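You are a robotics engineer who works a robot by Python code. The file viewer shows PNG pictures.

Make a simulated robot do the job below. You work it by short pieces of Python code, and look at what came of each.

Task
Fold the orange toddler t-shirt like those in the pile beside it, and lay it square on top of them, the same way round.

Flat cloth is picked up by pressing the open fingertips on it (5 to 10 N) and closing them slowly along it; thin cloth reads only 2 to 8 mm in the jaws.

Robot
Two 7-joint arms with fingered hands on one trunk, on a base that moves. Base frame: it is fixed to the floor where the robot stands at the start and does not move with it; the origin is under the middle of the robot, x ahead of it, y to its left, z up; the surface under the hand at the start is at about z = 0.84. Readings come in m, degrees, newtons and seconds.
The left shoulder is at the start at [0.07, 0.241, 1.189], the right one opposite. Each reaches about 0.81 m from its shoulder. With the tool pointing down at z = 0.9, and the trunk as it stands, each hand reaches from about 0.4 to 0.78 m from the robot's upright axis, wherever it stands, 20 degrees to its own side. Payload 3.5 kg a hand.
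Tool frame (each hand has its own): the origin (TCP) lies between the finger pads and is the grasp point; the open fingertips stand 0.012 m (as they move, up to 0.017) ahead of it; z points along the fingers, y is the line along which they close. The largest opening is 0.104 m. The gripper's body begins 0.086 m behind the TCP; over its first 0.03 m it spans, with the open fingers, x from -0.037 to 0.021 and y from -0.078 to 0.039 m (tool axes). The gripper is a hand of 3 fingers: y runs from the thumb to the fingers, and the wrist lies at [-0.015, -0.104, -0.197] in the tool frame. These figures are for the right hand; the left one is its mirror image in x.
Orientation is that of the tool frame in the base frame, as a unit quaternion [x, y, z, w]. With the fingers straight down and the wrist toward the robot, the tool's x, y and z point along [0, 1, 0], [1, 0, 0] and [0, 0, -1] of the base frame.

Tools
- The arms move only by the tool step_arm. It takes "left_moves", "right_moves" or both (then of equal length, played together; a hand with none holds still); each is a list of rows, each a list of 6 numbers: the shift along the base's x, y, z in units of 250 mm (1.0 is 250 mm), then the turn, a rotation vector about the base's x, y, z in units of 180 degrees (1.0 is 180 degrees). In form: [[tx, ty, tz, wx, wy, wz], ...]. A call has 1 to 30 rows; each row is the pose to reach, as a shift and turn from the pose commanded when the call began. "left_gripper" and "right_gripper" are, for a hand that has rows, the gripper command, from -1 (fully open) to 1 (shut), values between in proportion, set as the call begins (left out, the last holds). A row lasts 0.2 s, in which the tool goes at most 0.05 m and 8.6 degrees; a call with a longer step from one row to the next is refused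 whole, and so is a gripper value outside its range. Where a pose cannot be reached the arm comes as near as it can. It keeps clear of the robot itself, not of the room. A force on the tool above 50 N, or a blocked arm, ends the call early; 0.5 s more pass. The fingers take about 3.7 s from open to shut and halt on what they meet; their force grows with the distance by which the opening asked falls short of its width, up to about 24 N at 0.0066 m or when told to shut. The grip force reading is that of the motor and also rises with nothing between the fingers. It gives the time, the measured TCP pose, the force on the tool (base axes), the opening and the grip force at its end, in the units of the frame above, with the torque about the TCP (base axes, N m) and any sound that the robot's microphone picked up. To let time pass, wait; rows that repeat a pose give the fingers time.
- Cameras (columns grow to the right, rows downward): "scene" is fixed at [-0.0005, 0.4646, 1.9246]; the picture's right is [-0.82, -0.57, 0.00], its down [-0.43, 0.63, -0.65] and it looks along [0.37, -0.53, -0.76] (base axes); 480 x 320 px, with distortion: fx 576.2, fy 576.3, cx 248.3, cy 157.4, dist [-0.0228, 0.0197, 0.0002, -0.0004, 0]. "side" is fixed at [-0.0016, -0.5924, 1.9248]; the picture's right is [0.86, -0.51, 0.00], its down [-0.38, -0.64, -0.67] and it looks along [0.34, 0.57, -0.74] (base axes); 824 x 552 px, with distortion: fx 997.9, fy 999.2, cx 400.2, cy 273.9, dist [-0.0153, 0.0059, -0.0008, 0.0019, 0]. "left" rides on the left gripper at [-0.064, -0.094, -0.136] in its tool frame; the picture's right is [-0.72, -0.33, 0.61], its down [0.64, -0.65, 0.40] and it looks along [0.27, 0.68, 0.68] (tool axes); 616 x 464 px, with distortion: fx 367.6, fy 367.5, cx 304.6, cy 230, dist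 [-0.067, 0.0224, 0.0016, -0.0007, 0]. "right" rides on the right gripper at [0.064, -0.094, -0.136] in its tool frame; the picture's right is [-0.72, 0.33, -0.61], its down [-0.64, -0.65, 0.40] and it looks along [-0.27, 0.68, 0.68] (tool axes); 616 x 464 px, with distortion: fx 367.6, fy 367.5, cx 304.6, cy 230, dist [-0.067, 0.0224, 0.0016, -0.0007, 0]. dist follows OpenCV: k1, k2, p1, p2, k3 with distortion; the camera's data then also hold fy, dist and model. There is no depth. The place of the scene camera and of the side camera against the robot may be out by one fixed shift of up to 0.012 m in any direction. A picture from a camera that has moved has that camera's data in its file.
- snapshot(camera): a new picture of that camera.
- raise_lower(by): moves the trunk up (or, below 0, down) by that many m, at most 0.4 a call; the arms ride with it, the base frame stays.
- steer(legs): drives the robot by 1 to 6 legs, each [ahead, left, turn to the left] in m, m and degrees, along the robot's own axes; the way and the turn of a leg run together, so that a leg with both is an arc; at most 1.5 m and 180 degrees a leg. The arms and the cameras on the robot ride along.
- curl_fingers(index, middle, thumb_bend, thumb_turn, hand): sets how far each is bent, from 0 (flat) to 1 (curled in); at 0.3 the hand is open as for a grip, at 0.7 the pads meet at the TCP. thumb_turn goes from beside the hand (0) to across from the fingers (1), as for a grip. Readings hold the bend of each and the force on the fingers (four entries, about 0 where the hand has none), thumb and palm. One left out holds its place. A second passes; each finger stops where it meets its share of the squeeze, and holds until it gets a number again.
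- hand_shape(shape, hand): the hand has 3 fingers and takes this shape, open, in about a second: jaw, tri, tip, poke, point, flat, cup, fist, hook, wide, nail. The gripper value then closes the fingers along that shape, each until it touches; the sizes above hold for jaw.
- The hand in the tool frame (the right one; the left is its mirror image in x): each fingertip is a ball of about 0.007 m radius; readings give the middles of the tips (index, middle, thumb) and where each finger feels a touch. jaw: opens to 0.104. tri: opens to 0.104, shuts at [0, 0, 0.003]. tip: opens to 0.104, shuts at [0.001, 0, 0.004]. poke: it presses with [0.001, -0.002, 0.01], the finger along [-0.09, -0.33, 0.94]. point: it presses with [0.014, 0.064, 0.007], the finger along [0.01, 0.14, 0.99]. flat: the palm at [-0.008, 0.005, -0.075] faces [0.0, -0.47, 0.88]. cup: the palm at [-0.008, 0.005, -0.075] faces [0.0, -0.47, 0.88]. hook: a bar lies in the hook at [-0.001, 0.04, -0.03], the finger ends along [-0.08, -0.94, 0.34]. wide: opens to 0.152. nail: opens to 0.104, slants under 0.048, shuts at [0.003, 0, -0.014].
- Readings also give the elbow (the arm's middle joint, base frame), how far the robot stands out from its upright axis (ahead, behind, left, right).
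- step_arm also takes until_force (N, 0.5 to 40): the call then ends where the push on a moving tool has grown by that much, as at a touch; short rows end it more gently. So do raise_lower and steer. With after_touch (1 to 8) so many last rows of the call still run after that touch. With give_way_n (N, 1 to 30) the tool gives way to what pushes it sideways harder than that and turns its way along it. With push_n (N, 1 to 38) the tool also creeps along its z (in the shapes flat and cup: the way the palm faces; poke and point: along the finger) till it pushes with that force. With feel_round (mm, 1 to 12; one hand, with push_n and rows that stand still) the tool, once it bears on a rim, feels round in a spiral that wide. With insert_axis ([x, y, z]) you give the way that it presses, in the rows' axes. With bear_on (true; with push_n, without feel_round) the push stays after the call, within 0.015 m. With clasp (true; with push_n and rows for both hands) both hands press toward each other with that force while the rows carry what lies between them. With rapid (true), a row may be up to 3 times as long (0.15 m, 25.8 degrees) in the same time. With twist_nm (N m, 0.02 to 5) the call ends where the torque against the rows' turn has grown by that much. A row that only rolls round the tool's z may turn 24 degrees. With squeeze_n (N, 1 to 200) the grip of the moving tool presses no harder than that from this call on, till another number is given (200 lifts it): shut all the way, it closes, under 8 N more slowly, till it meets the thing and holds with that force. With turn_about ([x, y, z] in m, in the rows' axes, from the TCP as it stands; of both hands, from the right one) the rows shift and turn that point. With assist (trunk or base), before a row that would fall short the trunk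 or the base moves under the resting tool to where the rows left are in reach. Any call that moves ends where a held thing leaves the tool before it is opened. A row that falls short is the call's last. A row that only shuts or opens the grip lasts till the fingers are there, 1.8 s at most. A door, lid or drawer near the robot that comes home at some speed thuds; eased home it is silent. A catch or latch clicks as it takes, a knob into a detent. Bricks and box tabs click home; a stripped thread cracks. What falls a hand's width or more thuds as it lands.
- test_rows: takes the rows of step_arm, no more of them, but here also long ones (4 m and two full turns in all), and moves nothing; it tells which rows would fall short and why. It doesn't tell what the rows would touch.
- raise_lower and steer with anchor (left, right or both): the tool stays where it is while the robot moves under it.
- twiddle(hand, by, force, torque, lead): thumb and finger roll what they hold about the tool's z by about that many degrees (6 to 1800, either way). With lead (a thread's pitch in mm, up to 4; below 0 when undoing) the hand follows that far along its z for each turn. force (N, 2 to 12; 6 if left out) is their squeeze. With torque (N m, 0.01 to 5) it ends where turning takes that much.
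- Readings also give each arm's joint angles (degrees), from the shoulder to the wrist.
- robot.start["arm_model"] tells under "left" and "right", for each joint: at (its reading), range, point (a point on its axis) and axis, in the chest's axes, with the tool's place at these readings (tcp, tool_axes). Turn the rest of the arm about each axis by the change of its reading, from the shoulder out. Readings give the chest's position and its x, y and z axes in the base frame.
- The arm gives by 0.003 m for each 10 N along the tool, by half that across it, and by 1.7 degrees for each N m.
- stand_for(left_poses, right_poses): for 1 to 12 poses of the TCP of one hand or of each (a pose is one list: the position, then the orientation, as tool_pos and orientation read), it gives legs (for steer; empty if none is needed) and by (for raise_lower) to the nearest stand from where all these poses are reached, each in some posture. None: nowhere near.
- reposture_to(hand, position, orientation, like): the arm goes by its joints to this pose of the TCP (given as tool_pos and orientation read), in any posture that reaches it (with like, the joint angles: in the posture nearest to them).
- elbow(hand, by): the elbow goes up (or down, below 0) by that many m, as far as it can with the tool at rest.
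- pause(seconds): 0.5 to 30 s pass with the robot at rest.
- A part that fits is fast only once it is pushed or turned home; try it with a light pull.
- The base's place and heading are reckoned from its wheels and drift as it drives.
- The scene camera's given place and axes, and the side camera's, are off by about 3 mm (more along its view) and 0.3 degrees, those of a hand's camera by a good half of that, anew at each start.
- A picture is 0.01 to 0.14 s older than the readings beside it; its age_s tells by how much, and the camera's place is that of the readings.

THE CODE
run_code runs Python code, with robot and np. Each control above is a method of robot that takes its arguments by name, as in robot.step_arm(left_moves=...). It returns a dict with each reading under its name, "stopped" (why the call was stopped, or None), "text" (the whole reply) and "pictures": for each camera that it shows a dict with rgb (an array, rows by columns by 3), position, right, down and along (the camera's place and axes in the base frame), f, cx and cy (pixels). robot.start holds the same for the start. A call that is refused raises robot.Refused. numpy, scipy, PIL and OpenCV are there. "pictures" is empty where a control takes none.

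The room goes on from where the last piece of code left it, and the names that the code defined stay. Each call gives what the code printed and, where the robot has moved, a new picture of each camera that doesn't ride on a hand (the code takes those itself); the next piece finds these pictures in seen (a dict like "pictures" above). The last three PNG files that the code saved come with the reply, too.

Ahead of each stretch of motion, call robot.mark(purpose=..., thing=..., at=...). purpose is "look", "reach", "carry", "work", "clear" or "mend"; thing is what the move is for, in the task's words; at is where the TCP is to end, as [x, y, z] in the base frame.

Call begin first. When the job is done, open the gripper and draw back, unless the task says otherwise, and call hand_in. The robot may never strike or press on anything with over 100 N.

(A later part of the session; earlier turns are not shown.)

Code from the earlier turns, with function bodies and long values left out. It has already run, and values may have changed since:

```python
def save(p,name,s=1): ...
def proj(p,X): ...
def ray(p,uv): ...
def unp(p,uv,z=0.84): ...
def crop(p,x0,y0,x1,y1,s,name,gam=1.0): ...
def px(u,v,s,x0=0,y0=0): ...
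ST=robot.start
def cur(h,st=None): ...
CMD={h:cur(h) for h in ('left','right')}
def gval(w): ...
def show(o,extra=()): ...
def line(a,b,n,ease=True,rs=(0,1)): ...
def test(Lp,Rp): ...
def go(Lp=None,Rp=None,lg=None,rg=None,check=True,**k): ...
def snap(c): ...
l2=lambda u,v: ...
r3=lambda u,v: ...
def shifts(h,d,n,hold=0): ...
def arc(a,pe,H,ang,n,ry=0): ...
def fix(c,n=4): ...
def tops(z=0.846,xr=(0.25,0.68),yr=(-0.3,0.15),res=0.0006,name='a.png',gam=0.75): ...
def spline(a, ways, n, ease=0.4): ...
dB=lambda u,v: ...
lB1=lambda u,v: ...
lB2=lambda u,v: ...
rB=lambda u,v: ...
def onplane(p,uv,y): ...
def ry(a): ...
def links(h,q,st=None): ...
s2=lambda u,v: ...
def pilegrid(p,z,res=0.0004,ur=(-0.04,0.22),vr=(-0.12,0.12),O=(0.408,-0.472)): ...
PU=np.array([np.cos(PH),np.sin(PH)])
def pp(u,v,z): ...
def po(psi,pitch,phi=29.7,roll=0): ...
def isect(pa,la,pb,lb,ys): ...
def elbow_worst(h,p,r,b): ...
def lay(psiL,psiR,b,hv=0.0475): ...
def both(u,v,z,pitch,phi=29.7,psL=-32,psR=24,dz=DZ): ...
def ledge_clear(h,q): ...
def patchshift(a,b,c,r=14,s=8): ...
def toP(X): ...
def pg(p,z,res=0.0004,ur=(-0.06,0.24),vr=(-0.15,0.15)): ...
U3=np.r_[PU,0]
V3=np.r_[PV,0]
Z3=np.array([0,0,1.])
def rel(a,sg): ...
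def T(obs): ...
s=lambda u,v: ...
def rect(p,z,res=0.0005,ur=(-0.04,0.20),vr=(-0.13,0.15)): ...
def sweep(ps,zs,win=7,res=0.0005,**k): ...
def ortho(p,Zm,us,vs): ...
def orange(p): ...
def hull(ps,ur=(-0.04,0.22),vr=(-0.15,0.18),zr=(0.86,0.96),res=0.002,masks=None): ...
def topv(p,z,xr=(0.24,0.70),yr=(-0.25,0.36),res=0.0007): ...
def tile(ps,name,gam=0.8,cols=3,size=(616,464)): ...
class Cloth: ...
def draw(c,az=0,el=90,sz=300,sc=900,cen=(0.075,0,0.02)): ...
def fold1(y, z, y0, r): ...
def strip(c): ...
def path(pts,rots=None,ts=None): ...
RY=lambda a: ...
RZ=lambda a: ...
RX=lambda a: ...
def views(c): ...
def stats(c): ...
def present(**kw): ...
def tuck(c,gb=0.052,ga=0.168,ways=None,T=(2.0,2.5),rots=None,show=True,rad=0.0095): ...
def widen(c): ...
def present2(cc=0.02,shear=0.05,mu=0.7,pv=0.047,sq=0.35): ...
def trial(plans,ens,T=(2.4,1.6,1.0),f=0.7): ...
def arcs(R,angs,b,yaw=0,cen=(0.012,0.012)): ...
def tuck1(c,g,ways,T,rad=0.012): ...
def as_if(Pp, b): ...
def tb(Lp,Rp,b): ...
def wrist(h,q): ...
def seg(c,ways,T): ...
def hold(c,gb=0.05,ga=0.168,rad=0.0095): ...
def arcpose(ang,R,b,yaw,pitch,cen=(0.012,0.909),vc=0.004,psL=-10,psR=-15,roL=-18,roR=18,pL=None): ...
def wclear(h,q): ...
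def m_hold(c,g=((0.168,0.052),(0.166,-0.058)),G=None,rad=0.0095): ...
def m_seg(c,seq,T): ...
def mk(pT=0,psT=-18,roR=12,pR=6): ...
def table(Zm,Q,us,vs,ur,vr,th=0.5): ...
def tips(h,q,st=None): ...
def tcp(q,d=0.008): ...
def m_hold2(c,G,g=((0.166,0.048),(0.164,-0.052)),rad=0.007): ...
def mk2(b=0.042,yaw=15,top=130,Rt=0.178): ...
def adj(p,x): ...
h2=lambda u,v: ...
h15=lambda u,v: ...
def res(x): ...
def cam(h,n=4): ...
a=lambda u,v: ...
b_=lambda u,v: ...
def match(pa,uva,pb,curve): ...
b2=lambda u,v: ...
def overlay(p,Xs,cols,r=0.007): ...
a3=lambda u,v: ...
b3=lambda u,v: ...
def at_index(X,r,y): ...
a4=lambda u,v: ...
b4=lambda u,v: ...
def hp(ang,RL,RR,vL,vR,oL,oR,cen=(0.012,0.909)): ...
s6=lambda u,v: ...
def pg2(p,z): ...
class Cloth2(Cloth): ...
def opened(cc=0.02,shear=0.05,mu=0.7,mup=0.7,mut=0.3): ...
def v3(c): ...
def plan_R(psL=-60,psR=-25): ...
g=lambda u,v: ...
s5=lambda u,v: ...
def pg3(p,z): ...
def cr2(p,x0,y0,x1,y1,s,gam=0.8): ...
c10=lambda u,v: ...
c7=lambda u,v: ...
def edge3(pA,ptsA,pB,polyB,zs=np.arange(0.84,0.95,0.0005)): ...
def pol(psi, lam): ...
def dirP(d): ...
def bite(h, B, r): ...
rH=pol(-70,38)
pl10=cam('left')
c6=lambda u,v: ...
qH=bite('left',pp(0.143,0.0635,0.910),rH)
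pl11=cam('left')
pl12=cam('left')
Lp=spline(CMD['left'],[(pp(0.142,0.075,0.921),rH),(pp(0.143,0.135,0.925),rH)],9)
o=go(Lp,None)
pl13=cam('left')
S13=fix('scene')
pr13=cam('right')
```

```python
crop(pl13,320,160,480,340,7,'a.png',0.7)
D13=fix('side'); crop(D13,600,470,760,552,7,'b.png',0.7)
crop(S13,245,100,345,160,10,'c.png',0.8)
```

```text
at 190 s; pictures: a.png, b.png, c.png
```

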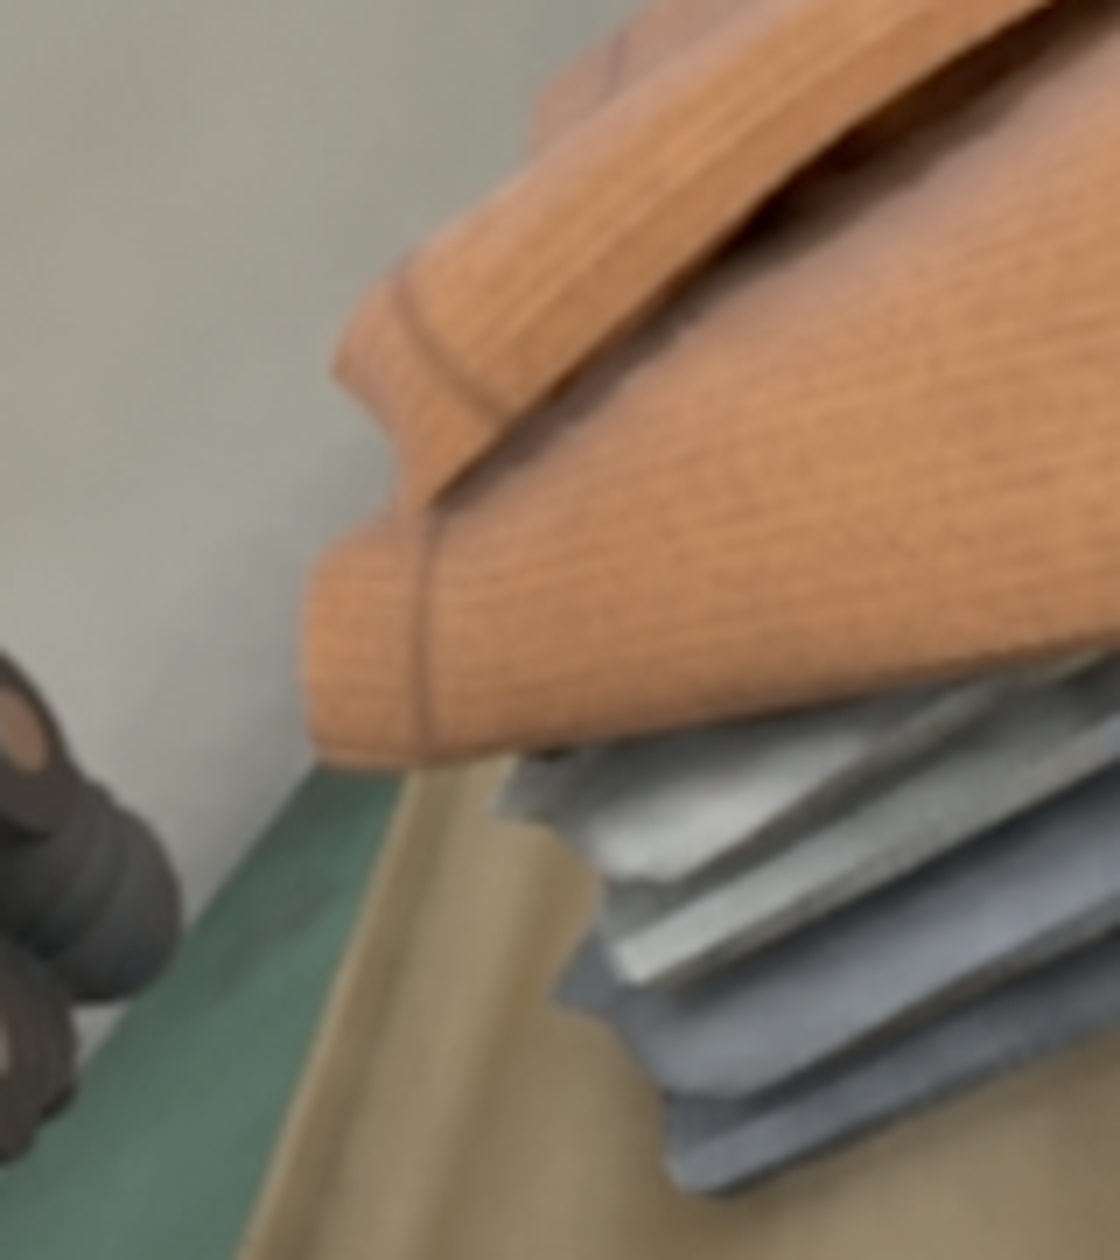

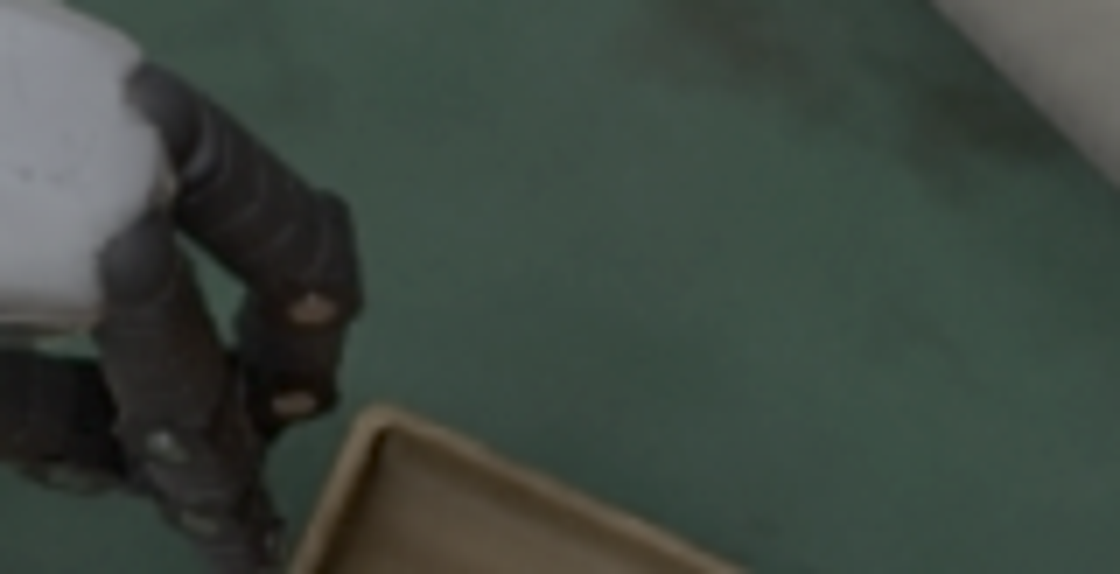

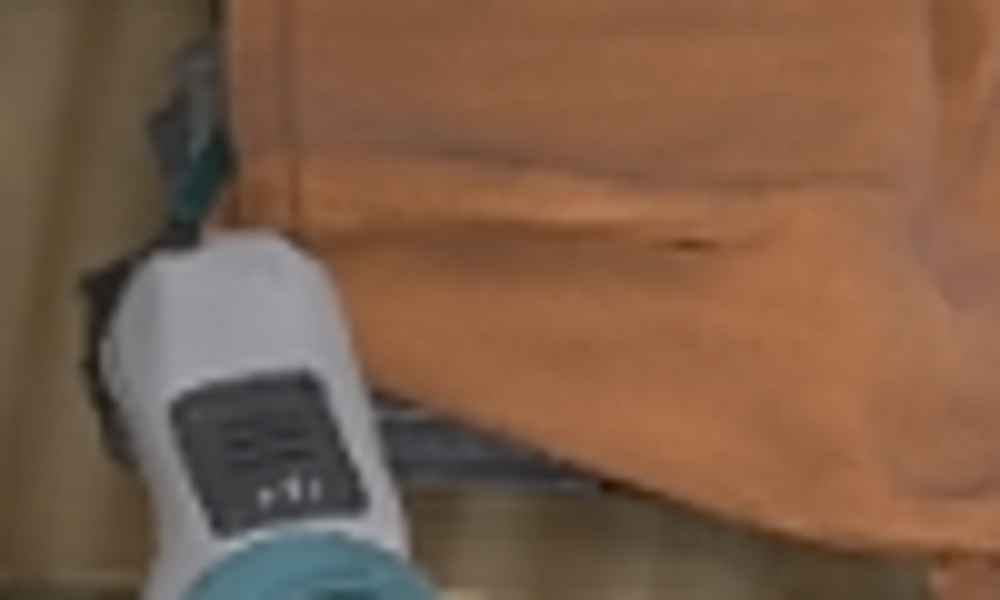

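```python
c7b=lambda u,v: px(u,v,7,320,160)
def atu(p,uv,u):
    d=ray(p,uv)[0]; t=(u-toP(p['position'])[0])/(d[:2]@PU); return toP(p['position']+d*t)
print(toP(pl13['position']))
for nm,q in (('corner',(315,755)),('stitch',(428,755)),('hem mid',(312,570)),('pleat st',(510,418))):
    print(nm,[atu(pl13,c7b(*q),u) for u in (0.12,0.13,0.14,0.15)])
c10b=lambda u,v: px(u,v,10,245,100)
edge3(S13,[c10b(*q) for q in [(380,393),(450,420),(520,450),(600,482)]],pl13,[c7b(*q) for q in [(315,760),(430,760),(600,740),(800,705),(1120,640)]]+[(560,235),(615,222)])
print(T([(pl13,c7b(510,418)),(S13,c10b(298,232))]))
```

```text
[0.0267 0.2622 0.973 ]
corner [array([0.12  , 0.1179, 0.9194]), array([0.13  , 0.1025, 0.9137]), array([0.14  , 0.087 , 0.9079]), array([0.15  , 0.0715, 0.9022])]
stitch [array([0.12  , 0.1069, 0.9107]), array([0.13  , 0.0902, 0.9041]), array([0.14  , 0.0736, 0.8974]), array([0.15  , 0.057 , 0.8907])]
hem mid [array([0.12  , 0.101 , 0.9255]), array([0.13  , 0.0837, 0.9204]), array([0.14  , 0.0665, 0.9153]), array([0.15  , 0.0492, 0.9102])]
pleat st [array([0.12  , 0.0573, 0.9139]), array([0.13  , 0.0353, 0.9076]), array([0.14  , 0.0134, 0.9013]), array([ 0.15  , -0.0086,  0.8949])]
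[0.1013 0.0728 0.8805] 0.18
[0.084 0.077 0.877] 0.1
[0.0667 0.0831 0.8745] 0.11
[0.047  0.0888 0.871 ] 0.17
(array([0.1233, 0.0504, 0.9118]), array([0.0002, 0.0002]))
at 190 s; pictures: none, as the robot has not moved
```

```python
robot.mark(purpose='mend',thing='orange t-shirt: pinch the left hem corner again, deeper',at=pp(0.134,0.074,0.908).tolist())
pre=bite('left',pp(0.128,0.118,0.901),rH)
o=go(line(CMD['left'],pre,5),None,lg=gval(0.024)); show(o); print(tips('left',cur('left')))
pl14=cam('left')
crop(pl14,280,160,480,360,6,'a.png',0.7)
```

```text
t 192.0 stopped None
left [0.4585, -0.305, 0.9038] F [0.3, 0.4, -0.3] open 0.0245 gf 0.0 ff [0.1, 0.0, 0.0, 0.1, 0.0, 0.1] tips [[-0.0057, 0.0188, 0.0042], [0.0115, 0.0199, 0.0028], [0.0006, -0.0199, 0.0033]]
right [0.4376, -0.6261, 0.9553] F [-0.2, 0.5, 0.0] open 0.0 gf 24.0 ff [0.0, 0.1, 0.1, 0.0, 0.1, 0.0] tips [[0.0021, 0.009, 0.0035], [-0.01, 0.002, 0.0038], [0.0011, -0.0048, 0.0028]]
[array([0.1272, 0.1017, 0.912 ]), array([0.1434, 0.1076, 0.9138]), array([0.1225, 0.1331, 0.889 ])]
at 192 s; pictures: scene, side, a.png
```

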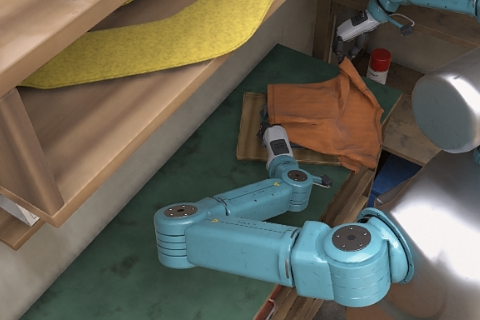

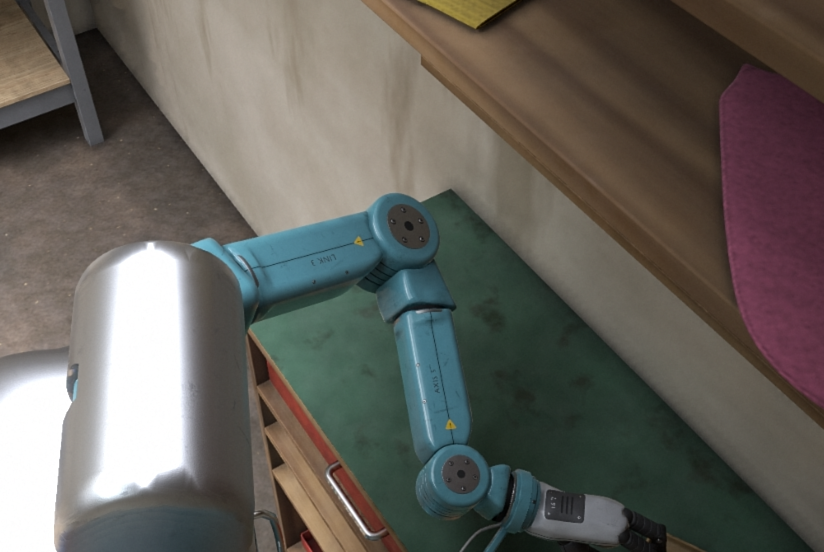

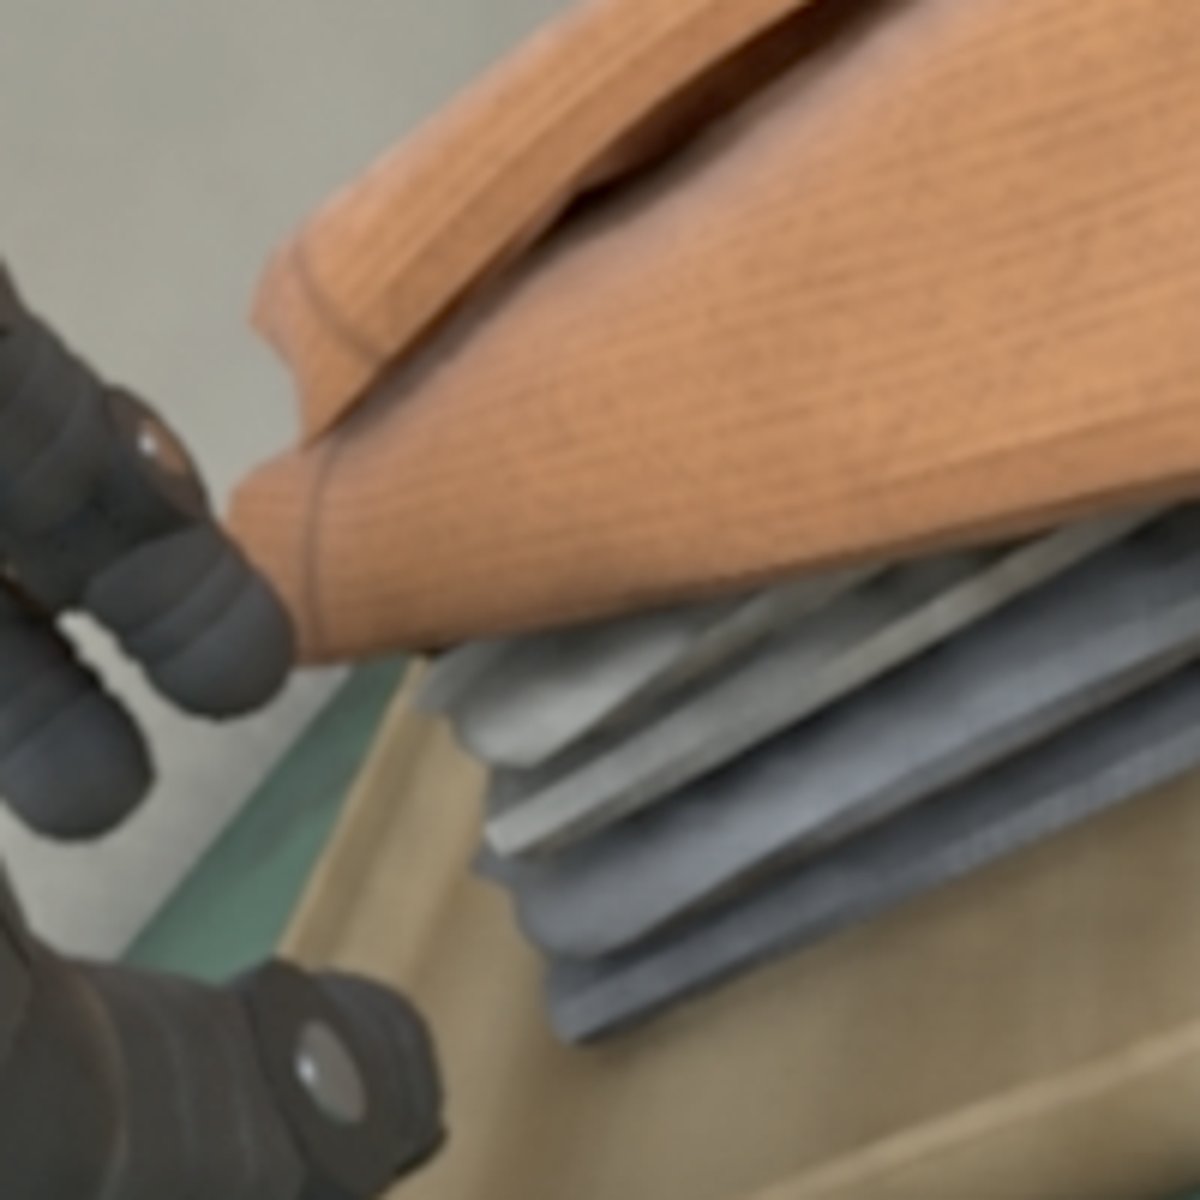

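```python
c6b=lambda u,v: px(u,v,6,280,160)
print('stitch edge',T([(pl13,c7b(428,765)),(pl14,c6b(316,664))]))
print('pleat st',T([(pl13,c7b(510,418)),(pl14,c6b(385,362))]))
print('pleat tip',T([(pl13,c7b(333,372)),(pl14,c6b(250,318))]))
print('pile corner white',T([(pl13,c7b(640,982)),(pl14,c6b(510,853)),(pl10,c6(950,995))]))
print('pile corner bottom',T([(pl13,c7b(700,1190)),(pl14,c6b(572,1042)),(pl10,c6(1015,1188))]))
edge3(pl14,[c6b(*q) for q in [(316,664),(450,645),(600,618),(800,572),(1000,522),(1190,480)]],pl13,[c7b(*q) for q in [(315,762),(430,768),(560,747),(700,722),(850,692),(1120,630)]])
print('top of stitch');edge3(pl14,[c6b(*q) for q in [(312,600),(316,540),(325,480),(335,440)]],pl13,[c7b(*q) for q in [(430,760),(420,680),(422,610),(432,545),(440,505)]])
zs=np.arange(0.875,0.935,0.001)
Zm,Q,us,vs=sweep([pl13,pl14],zs,ur=(0.06,0.17),vr=(0.03,0.11))
table(Zm,Q,us,vs,np.arange(0.15,0.07,-0.01),np.arange(0.095,0.04,-0.005))
```

```text
stitch edge (array([0.1394, 0.0756, 0.8975]), array([0.0001, 0.0001]))
pleat st (array([0.1183, 0.0611, 0.915 ]), array([0., 0.]))
pleat tip (array([0.1334, 0.0499, 0.9252]), array([0.0002, 0.0002]))
pile corner white (array([0.1367, 0.0785, 0.8709]), array([0.0002, 0.0006, 0.0005]))
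pile corner bottom (array([0.1468, 0.0793, 0.8497]), array([0.0003, 0.0004, 0.0004]))
[0.1728 0.031  0.8835] 0.04
[0.1218 0.0818 0.894 ] 0.03
[0.1119 0.0752 0.886 ] 0.09
[0.0938 0.0744 0.8795] 0.14
[ 0.1057 -0.0011  0.84  ] 5.22
[0.0799 0.0143 0.84  ] 39.39
top of stitch
[0.1376 0.0709 0.902 ] 0.2
[0.1358 0.0657 0.9055] 0.19
[0.1315 0.0634 0.9095] 0.23
[0.1309 0.0578 0.911 ] 0.23
       0.095  0.090  0.085  0.080  0.075  0.070  0.065  0.060  0.055  0.050  0.045
0.150      .      .      .      .      .      .  0.891  0.890  0.877  0.876  0.882
0.140      .      .  0.900  0.899  0.897  0.875  0.875  0.875  0.887  0.886  0.884
0.130  0.876  0.875  0.900  0.875  0.877  0.876  0.876  0.875  0.921  0.925  0.875
0.120  0.903  0.903  0.877  0.875  0.879  0.878  0.883  0.917  0.923  0.929  0.929
0.110  0.894  0.893  0.891  0.889  0.888  0.878  0.911  0.925  0.929  0.929  0.930
0.100  0.894  0.892  0.890  0.883  0.882  0.911  0.910  0.911  0.910  0.909  0.908
0.090  0.894  0.892  0.890  0.886  0.908  0.912  0.911  0.910  0.919  0.907      .
0.080  0.892  0.890  0.887  0.904  0.909  0.910  0.910  0.919  0.919  0.927  0.927
at 192 s; pictures: none, as the robot has not moved
```

```python
rH2=pol(-82,3)
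a1=bite('left',pp(0.128,0.098,0.9225),rH2); a2=bite('left',pp(0.128,0.043,0.921),rH2)
Lp=spline(CMD['left'],[bite('left',pp(0.128,0.112,0.917),pol(-76,20)),a1],7)+line(a1,a2,6)
o=go(Lp,None,lg=gval(0.017)); show(o); print(tips('left',cur('left')),o['left_elbow'])
pl15=cam('left'); pr15=cam('right')
crop(pl15,240,170,520,400,5,'a.png',0.7); save(np.hstack([pl15['rgb'],pr15['rgb']]),'b.png',1.5)
```

```text
t 195.1 stopped None
left [0.498, -0.3716, 0.9248] F [-0.6, 0.1, -0.2] open 0.0168 gf 0.0 ff [0.0, 0.0, 0.1, 0.1, 0.0, 0.0] tips [[-0.0052, 0.015, 0.0033], [0.011, 0.0158, 0.0036], [-0.0001, -0.0162, 0.0026]]
right [0.4376, -0.6261, 0.9555] F [-0.2, 0.2, 0.2] open 0.0 gf 24.3 ff [0.0, 0.0, 0.1, 0.0, 0.1, 0.0] tips [[0.0021, 0.009, 0.0035], [-0.01, 0.002, 0.0038], [0.0011, -0.0048, 0.0028]]
[array([0.125 , 0.0269, 0.9223]), array([0.1411, 0.0284, 0.9221]), array([0.1255, 0.0585, 0.9213])] [0.402, -0.01, 1.207]
at 195 s; pictures: scene, side, a.png, b.png
```

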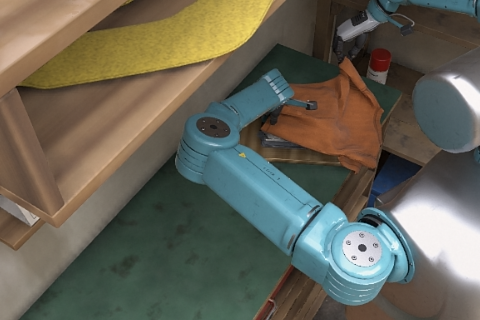

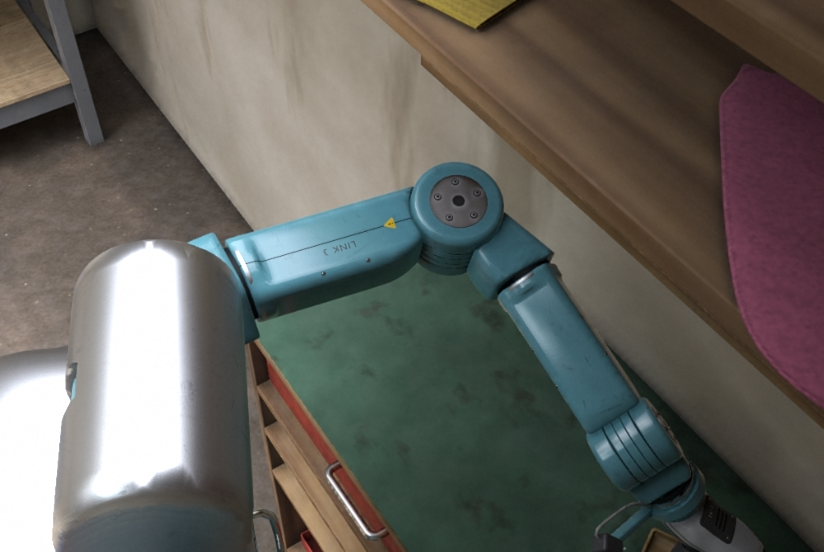

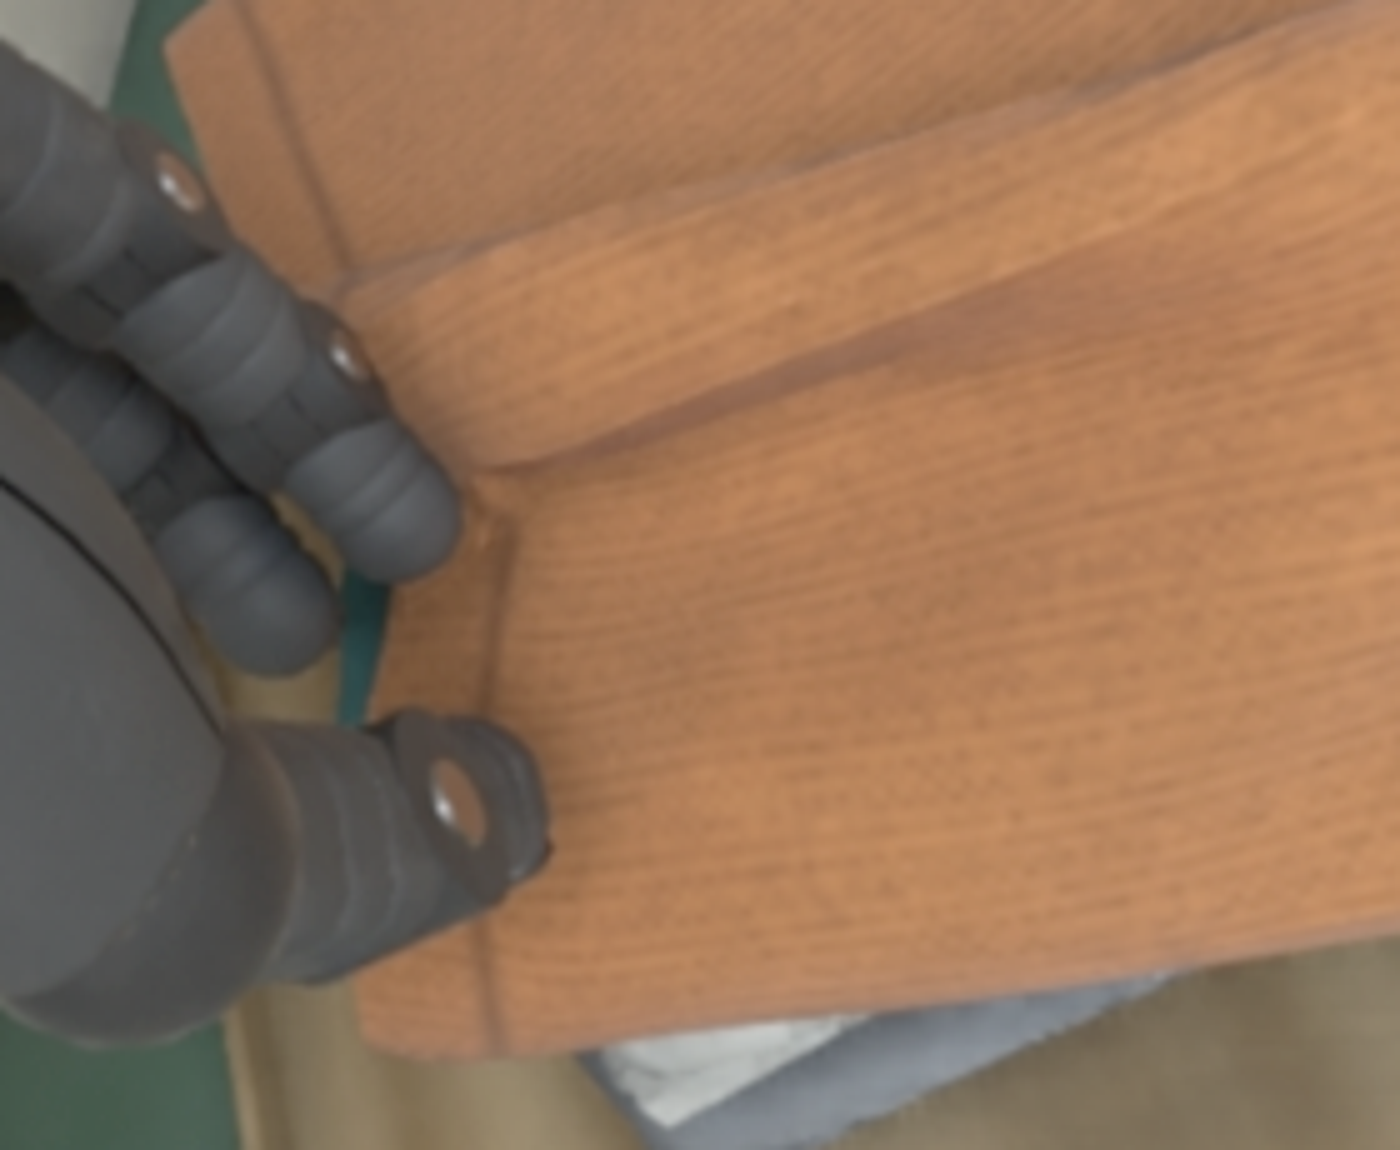

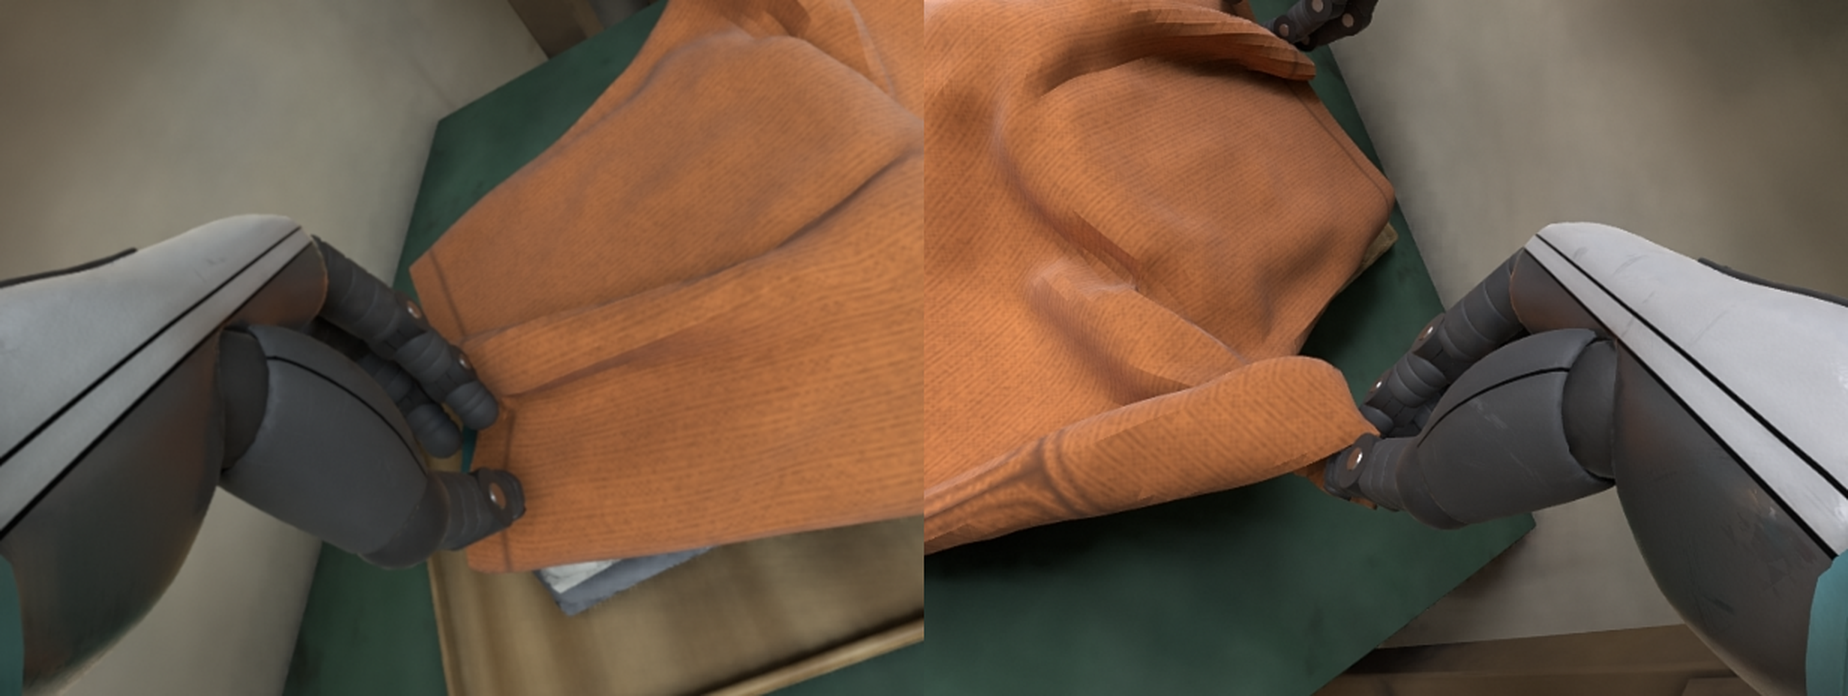

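```python
c5=lambda u,v: px(u,v,5,240,170)
for nm,q in (('corner',(365,1040)),('stitch edge',(497,1055)),('hem a',(355,950)),('hem b',(370,710)),('hem c',(392,590)),('valley',(520,480)),('seam',(850,1015))):
    print(nm,[toP(unp(pl15,c5(*q),z)[0]) for z in (0.90,0.91)])
print(T([(pl13,c7b(428,765)),(pl14,c6b(316,664)),(pl15,c5(497,1055))]))
S15=fix('scene'); crop(S15,245,90,345,160,10,'a.png',0.8)
```

```text
corner [array([0.1545, 0.0651, 0.9   ]), array([0.1476, 0.0696, 0.91  ])]
stitch edge [array([0.1397, 0.0725, 0.9   ]), array([0.1338, 0.0766, 0.91  ])]
hem a [array([0.1534, 0.0558, 0.9   ]), array([0.1466, 0.0609, 0.91  ])]
hem b [array([0.1447, 0.031 , 0.9   ]), array([0.1385, 0.0378, 0.91  ])]
hem c [array([0.1381, 0.0186, 0.9   ]), array([0.1322, 0.0261, 0.91  ])]
valley [array([0.1184, 0.0152, 0.9   ]), array([0.1138, 0.023 , 0.91  ])]
seam [array([0.1046, 0.0832, 0.9   ]), array([0.101 , 0.0866, 0.91  ])]
(array([0.1424, 0.071 , 0.8959]), array([0.0003, 0.0005, 0.0002]))
at 195 s; pictures: a.png
```

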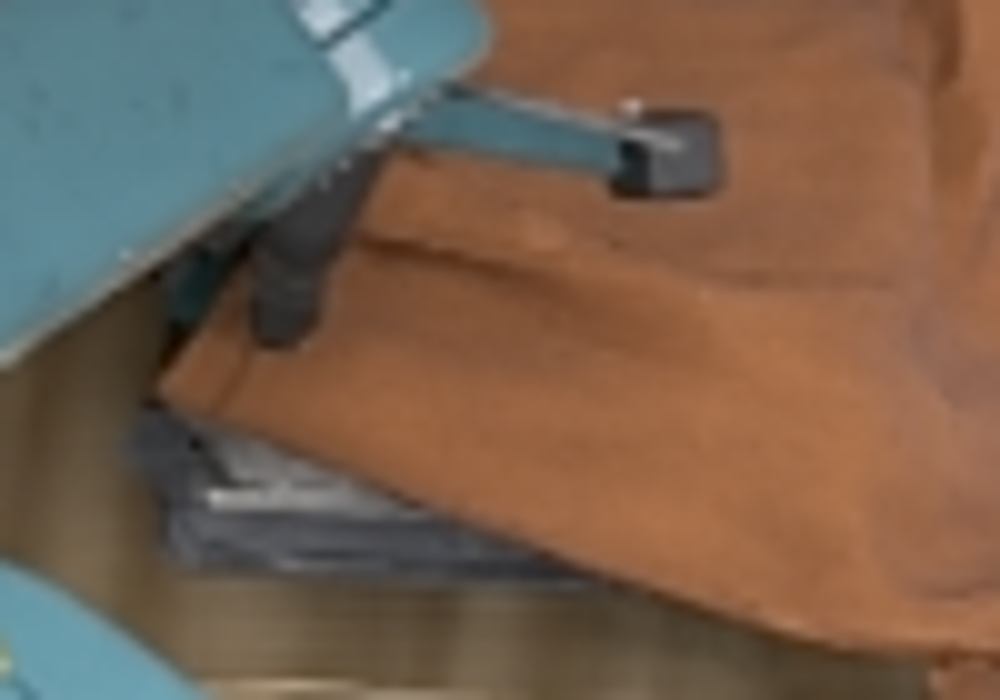

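```python
p,r=CMD['left']; p1=p-U3*0.002+V3*0.003
Lp=[(p1-Z3*d,r) for d in (0.004,0.008,0.011,0.014,0.017,0.02)]
o=go(Lp,None,until_force=3.5); show(o); print(tips('left',cur('left')))
pl16=cam('left'); crop(pl16,240,170,520,400,4,'a.png',0.7)
```

```text
t 196.3 stopped stopped in row 4 (left hand): the force on the tool changed by as much as was asked; the commanded pose now lies on the row's line, as far along as the tool got
left [0.4948, -0.3699, 0.9198] F [-0.7, -0.7, 1.0] open 0.017 gf 0.0 ff [0.0, 0.0, 0.0, 0.1, 0.1, 0.0] tips [[-0.0052, 0.015, 0.0033], [0.011, 0.0158, 0.0036], [-0.0001, -0.0162, 0.0026]]
right [0.4373, -0.626, 0.9556] F [0.3, 0.5, 0.0] open 0.0 gf 23.5 ff [0.0, 0.1, 0.1, 0.2, 0.1, 0.0] tips [[0.0021, 0.009, 0.0035], [-0.01, 0.002, 0.0038], [0.0011, -0.0048, 0.0028]]
[array([0.123 , 0.0299, 0.9173]), array([0.1392, 0.0315, 0.9171]), array([0.1236, 0.0615, 0.9163])]
at 196 s; pictures: scene, side, a.png
```

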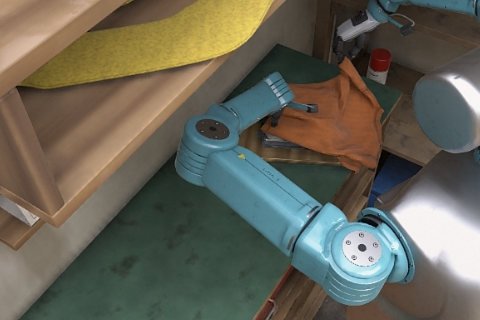

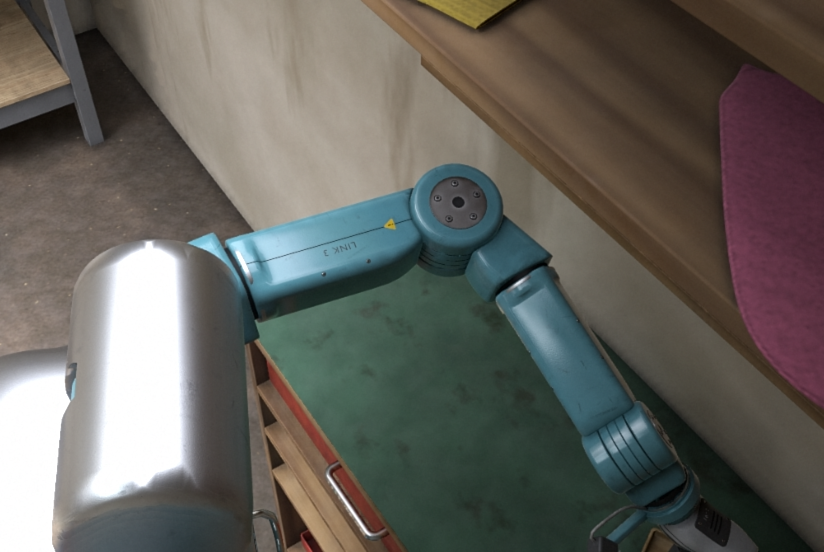

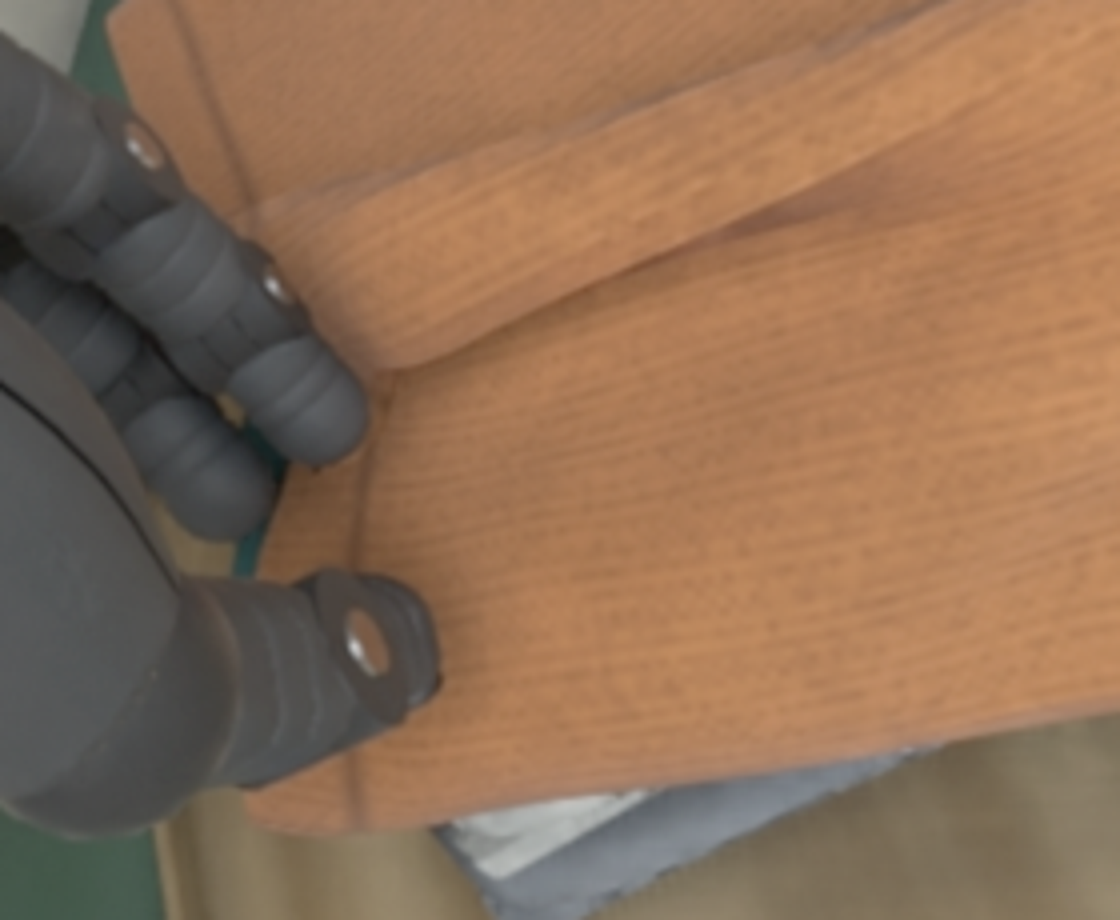

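```python
o=go([CMD['left']]*4,None,push_n=5); show(o); print(tips('left',cur('left')))
o=go([CMD['left']]*9,None,lg=1,push_n=5); show(o); print(tips('left',cur('left')))
pl16=cam('left'); crop(pl16,240,170,520,400,4,'a.png',0.7)
```

```text
t 197.8 stopped None
left [0.4947, -0.3701, 0.9176] F [-0.5, -1.7, 3.3] open 0.0152 gf 3.9 ff [0.0, 0.1, 0.0, 0.0, 0.1, 0.0] tips [[-0.0059, 0.0122, 0.0017], [0.0108, 0.011, 0.0031], [-0.0011, -0.0055, -0.0002]]
right [0.4374, -0.6262, 0.9554] F [0.0, 0.5, 0.1] open 0.0 gf 23.2 ff [0.0, 0.0, 0.0, 0.1, 0.0, 0.0] tips [[0.0021, 0.009, 0.0035], [-0.01, 0.002, 0.0038], [0.0011, -0.0048, 0.0028]]
[array([0.1217, 0.0326, 0.9166]), array([0.1381, 0.0361, 0.9151]), array([0.1239, 0.0508, 0.9175])]
t 199.9 stopped stopped in row 7 (left hand): the held thing left the tool; the commanded pose is now the measured one
left [0.4943, -0.3705, 0.9167] F [-0.5, -0.9, 1.5] open 0.0 gf 24.3 ff [0.0, 0.0, 0.0, 0.0, 0.1, 0.0] tips [[-0.0052, -0.0011, 0.0004], [0.0112, 0.0002, 0.0022], [0.0015, 0.0107, -0.0061]]
right [0.4374, -0.6262, 0.9557] F [-0.4, 0.4, -0.3] open 0.0 gf 23.9 ff [0.1, 0.0, 0.0, 0.0, 0.1, 0.0] tips [[0.0021, 0.009, 0.0035], [-0.01, 0.002, 0.0038], [0.0011, -0.0048, 0.0028]]
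[array([0.12  , 0.0457, 0.9163]), array([0.1364, 0.0467, 0.9145]), array([0.1282, 0.0354, 0.9234])]
at 200 s; pictures: scene, side, a.png
```

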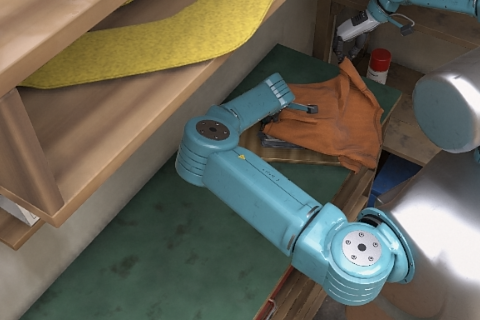

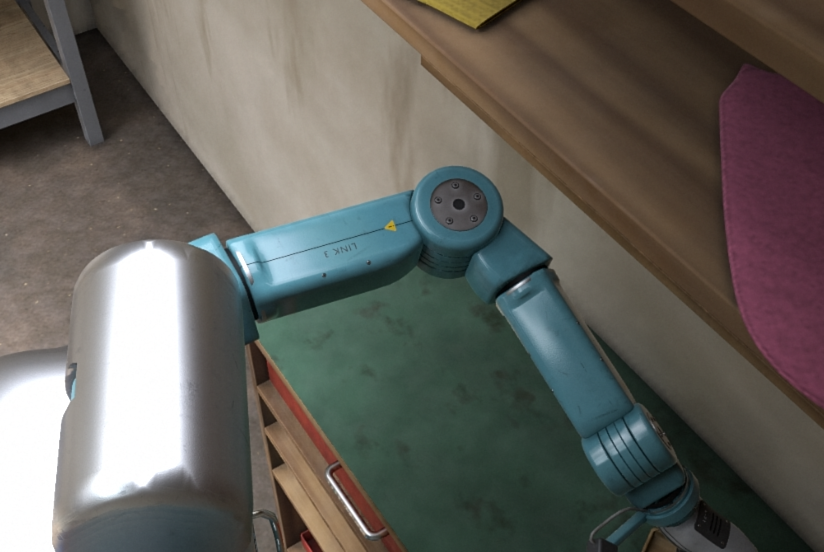

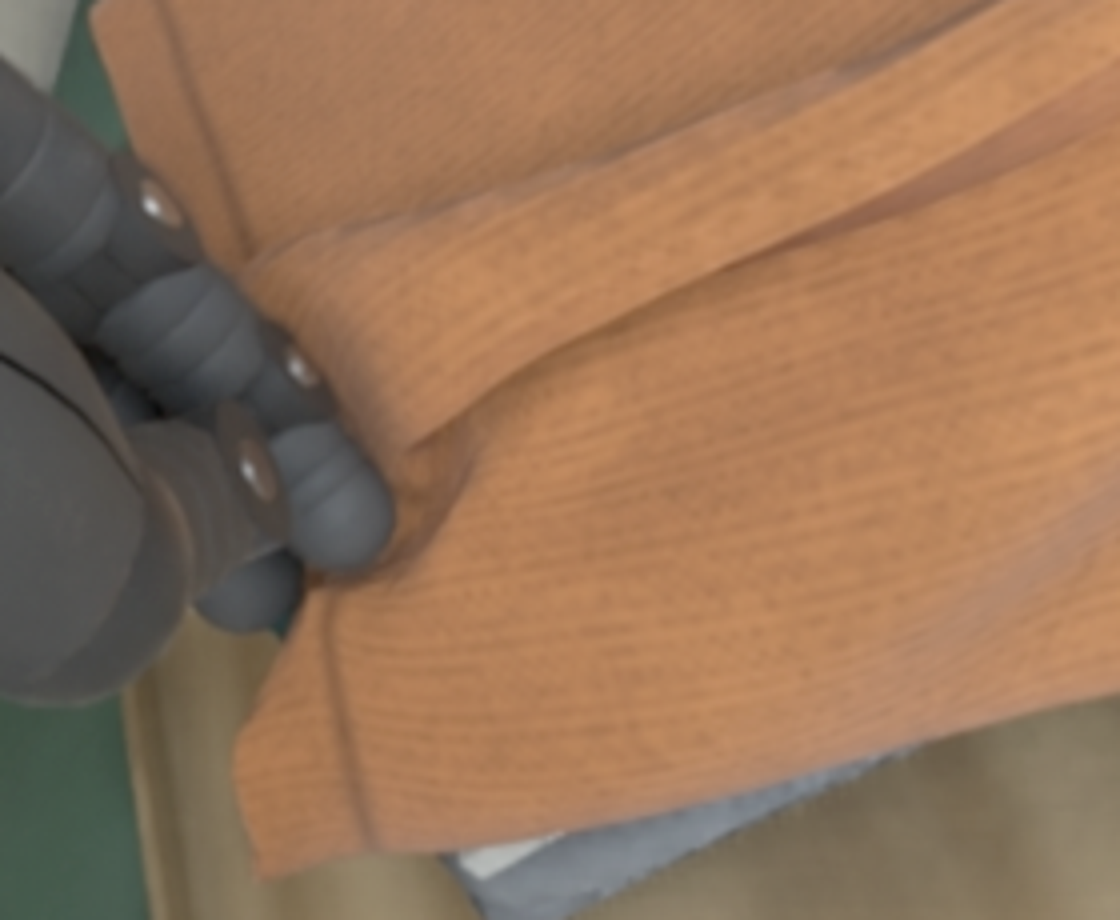

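```python
S16=fix('scene',6); crop(S16,245,105,305,150,16,'a.png',0.8); crop(pl16,280,280,420,420,8,'b.png',0.7)
print(ST['left_bend'],ST['left_contact_force'])
```

```text
[0.73, 0.72, 0.8, 1.0] [-0.5, -0.9, 1.5]
at 200 s; pictures: a.png, b.png
```

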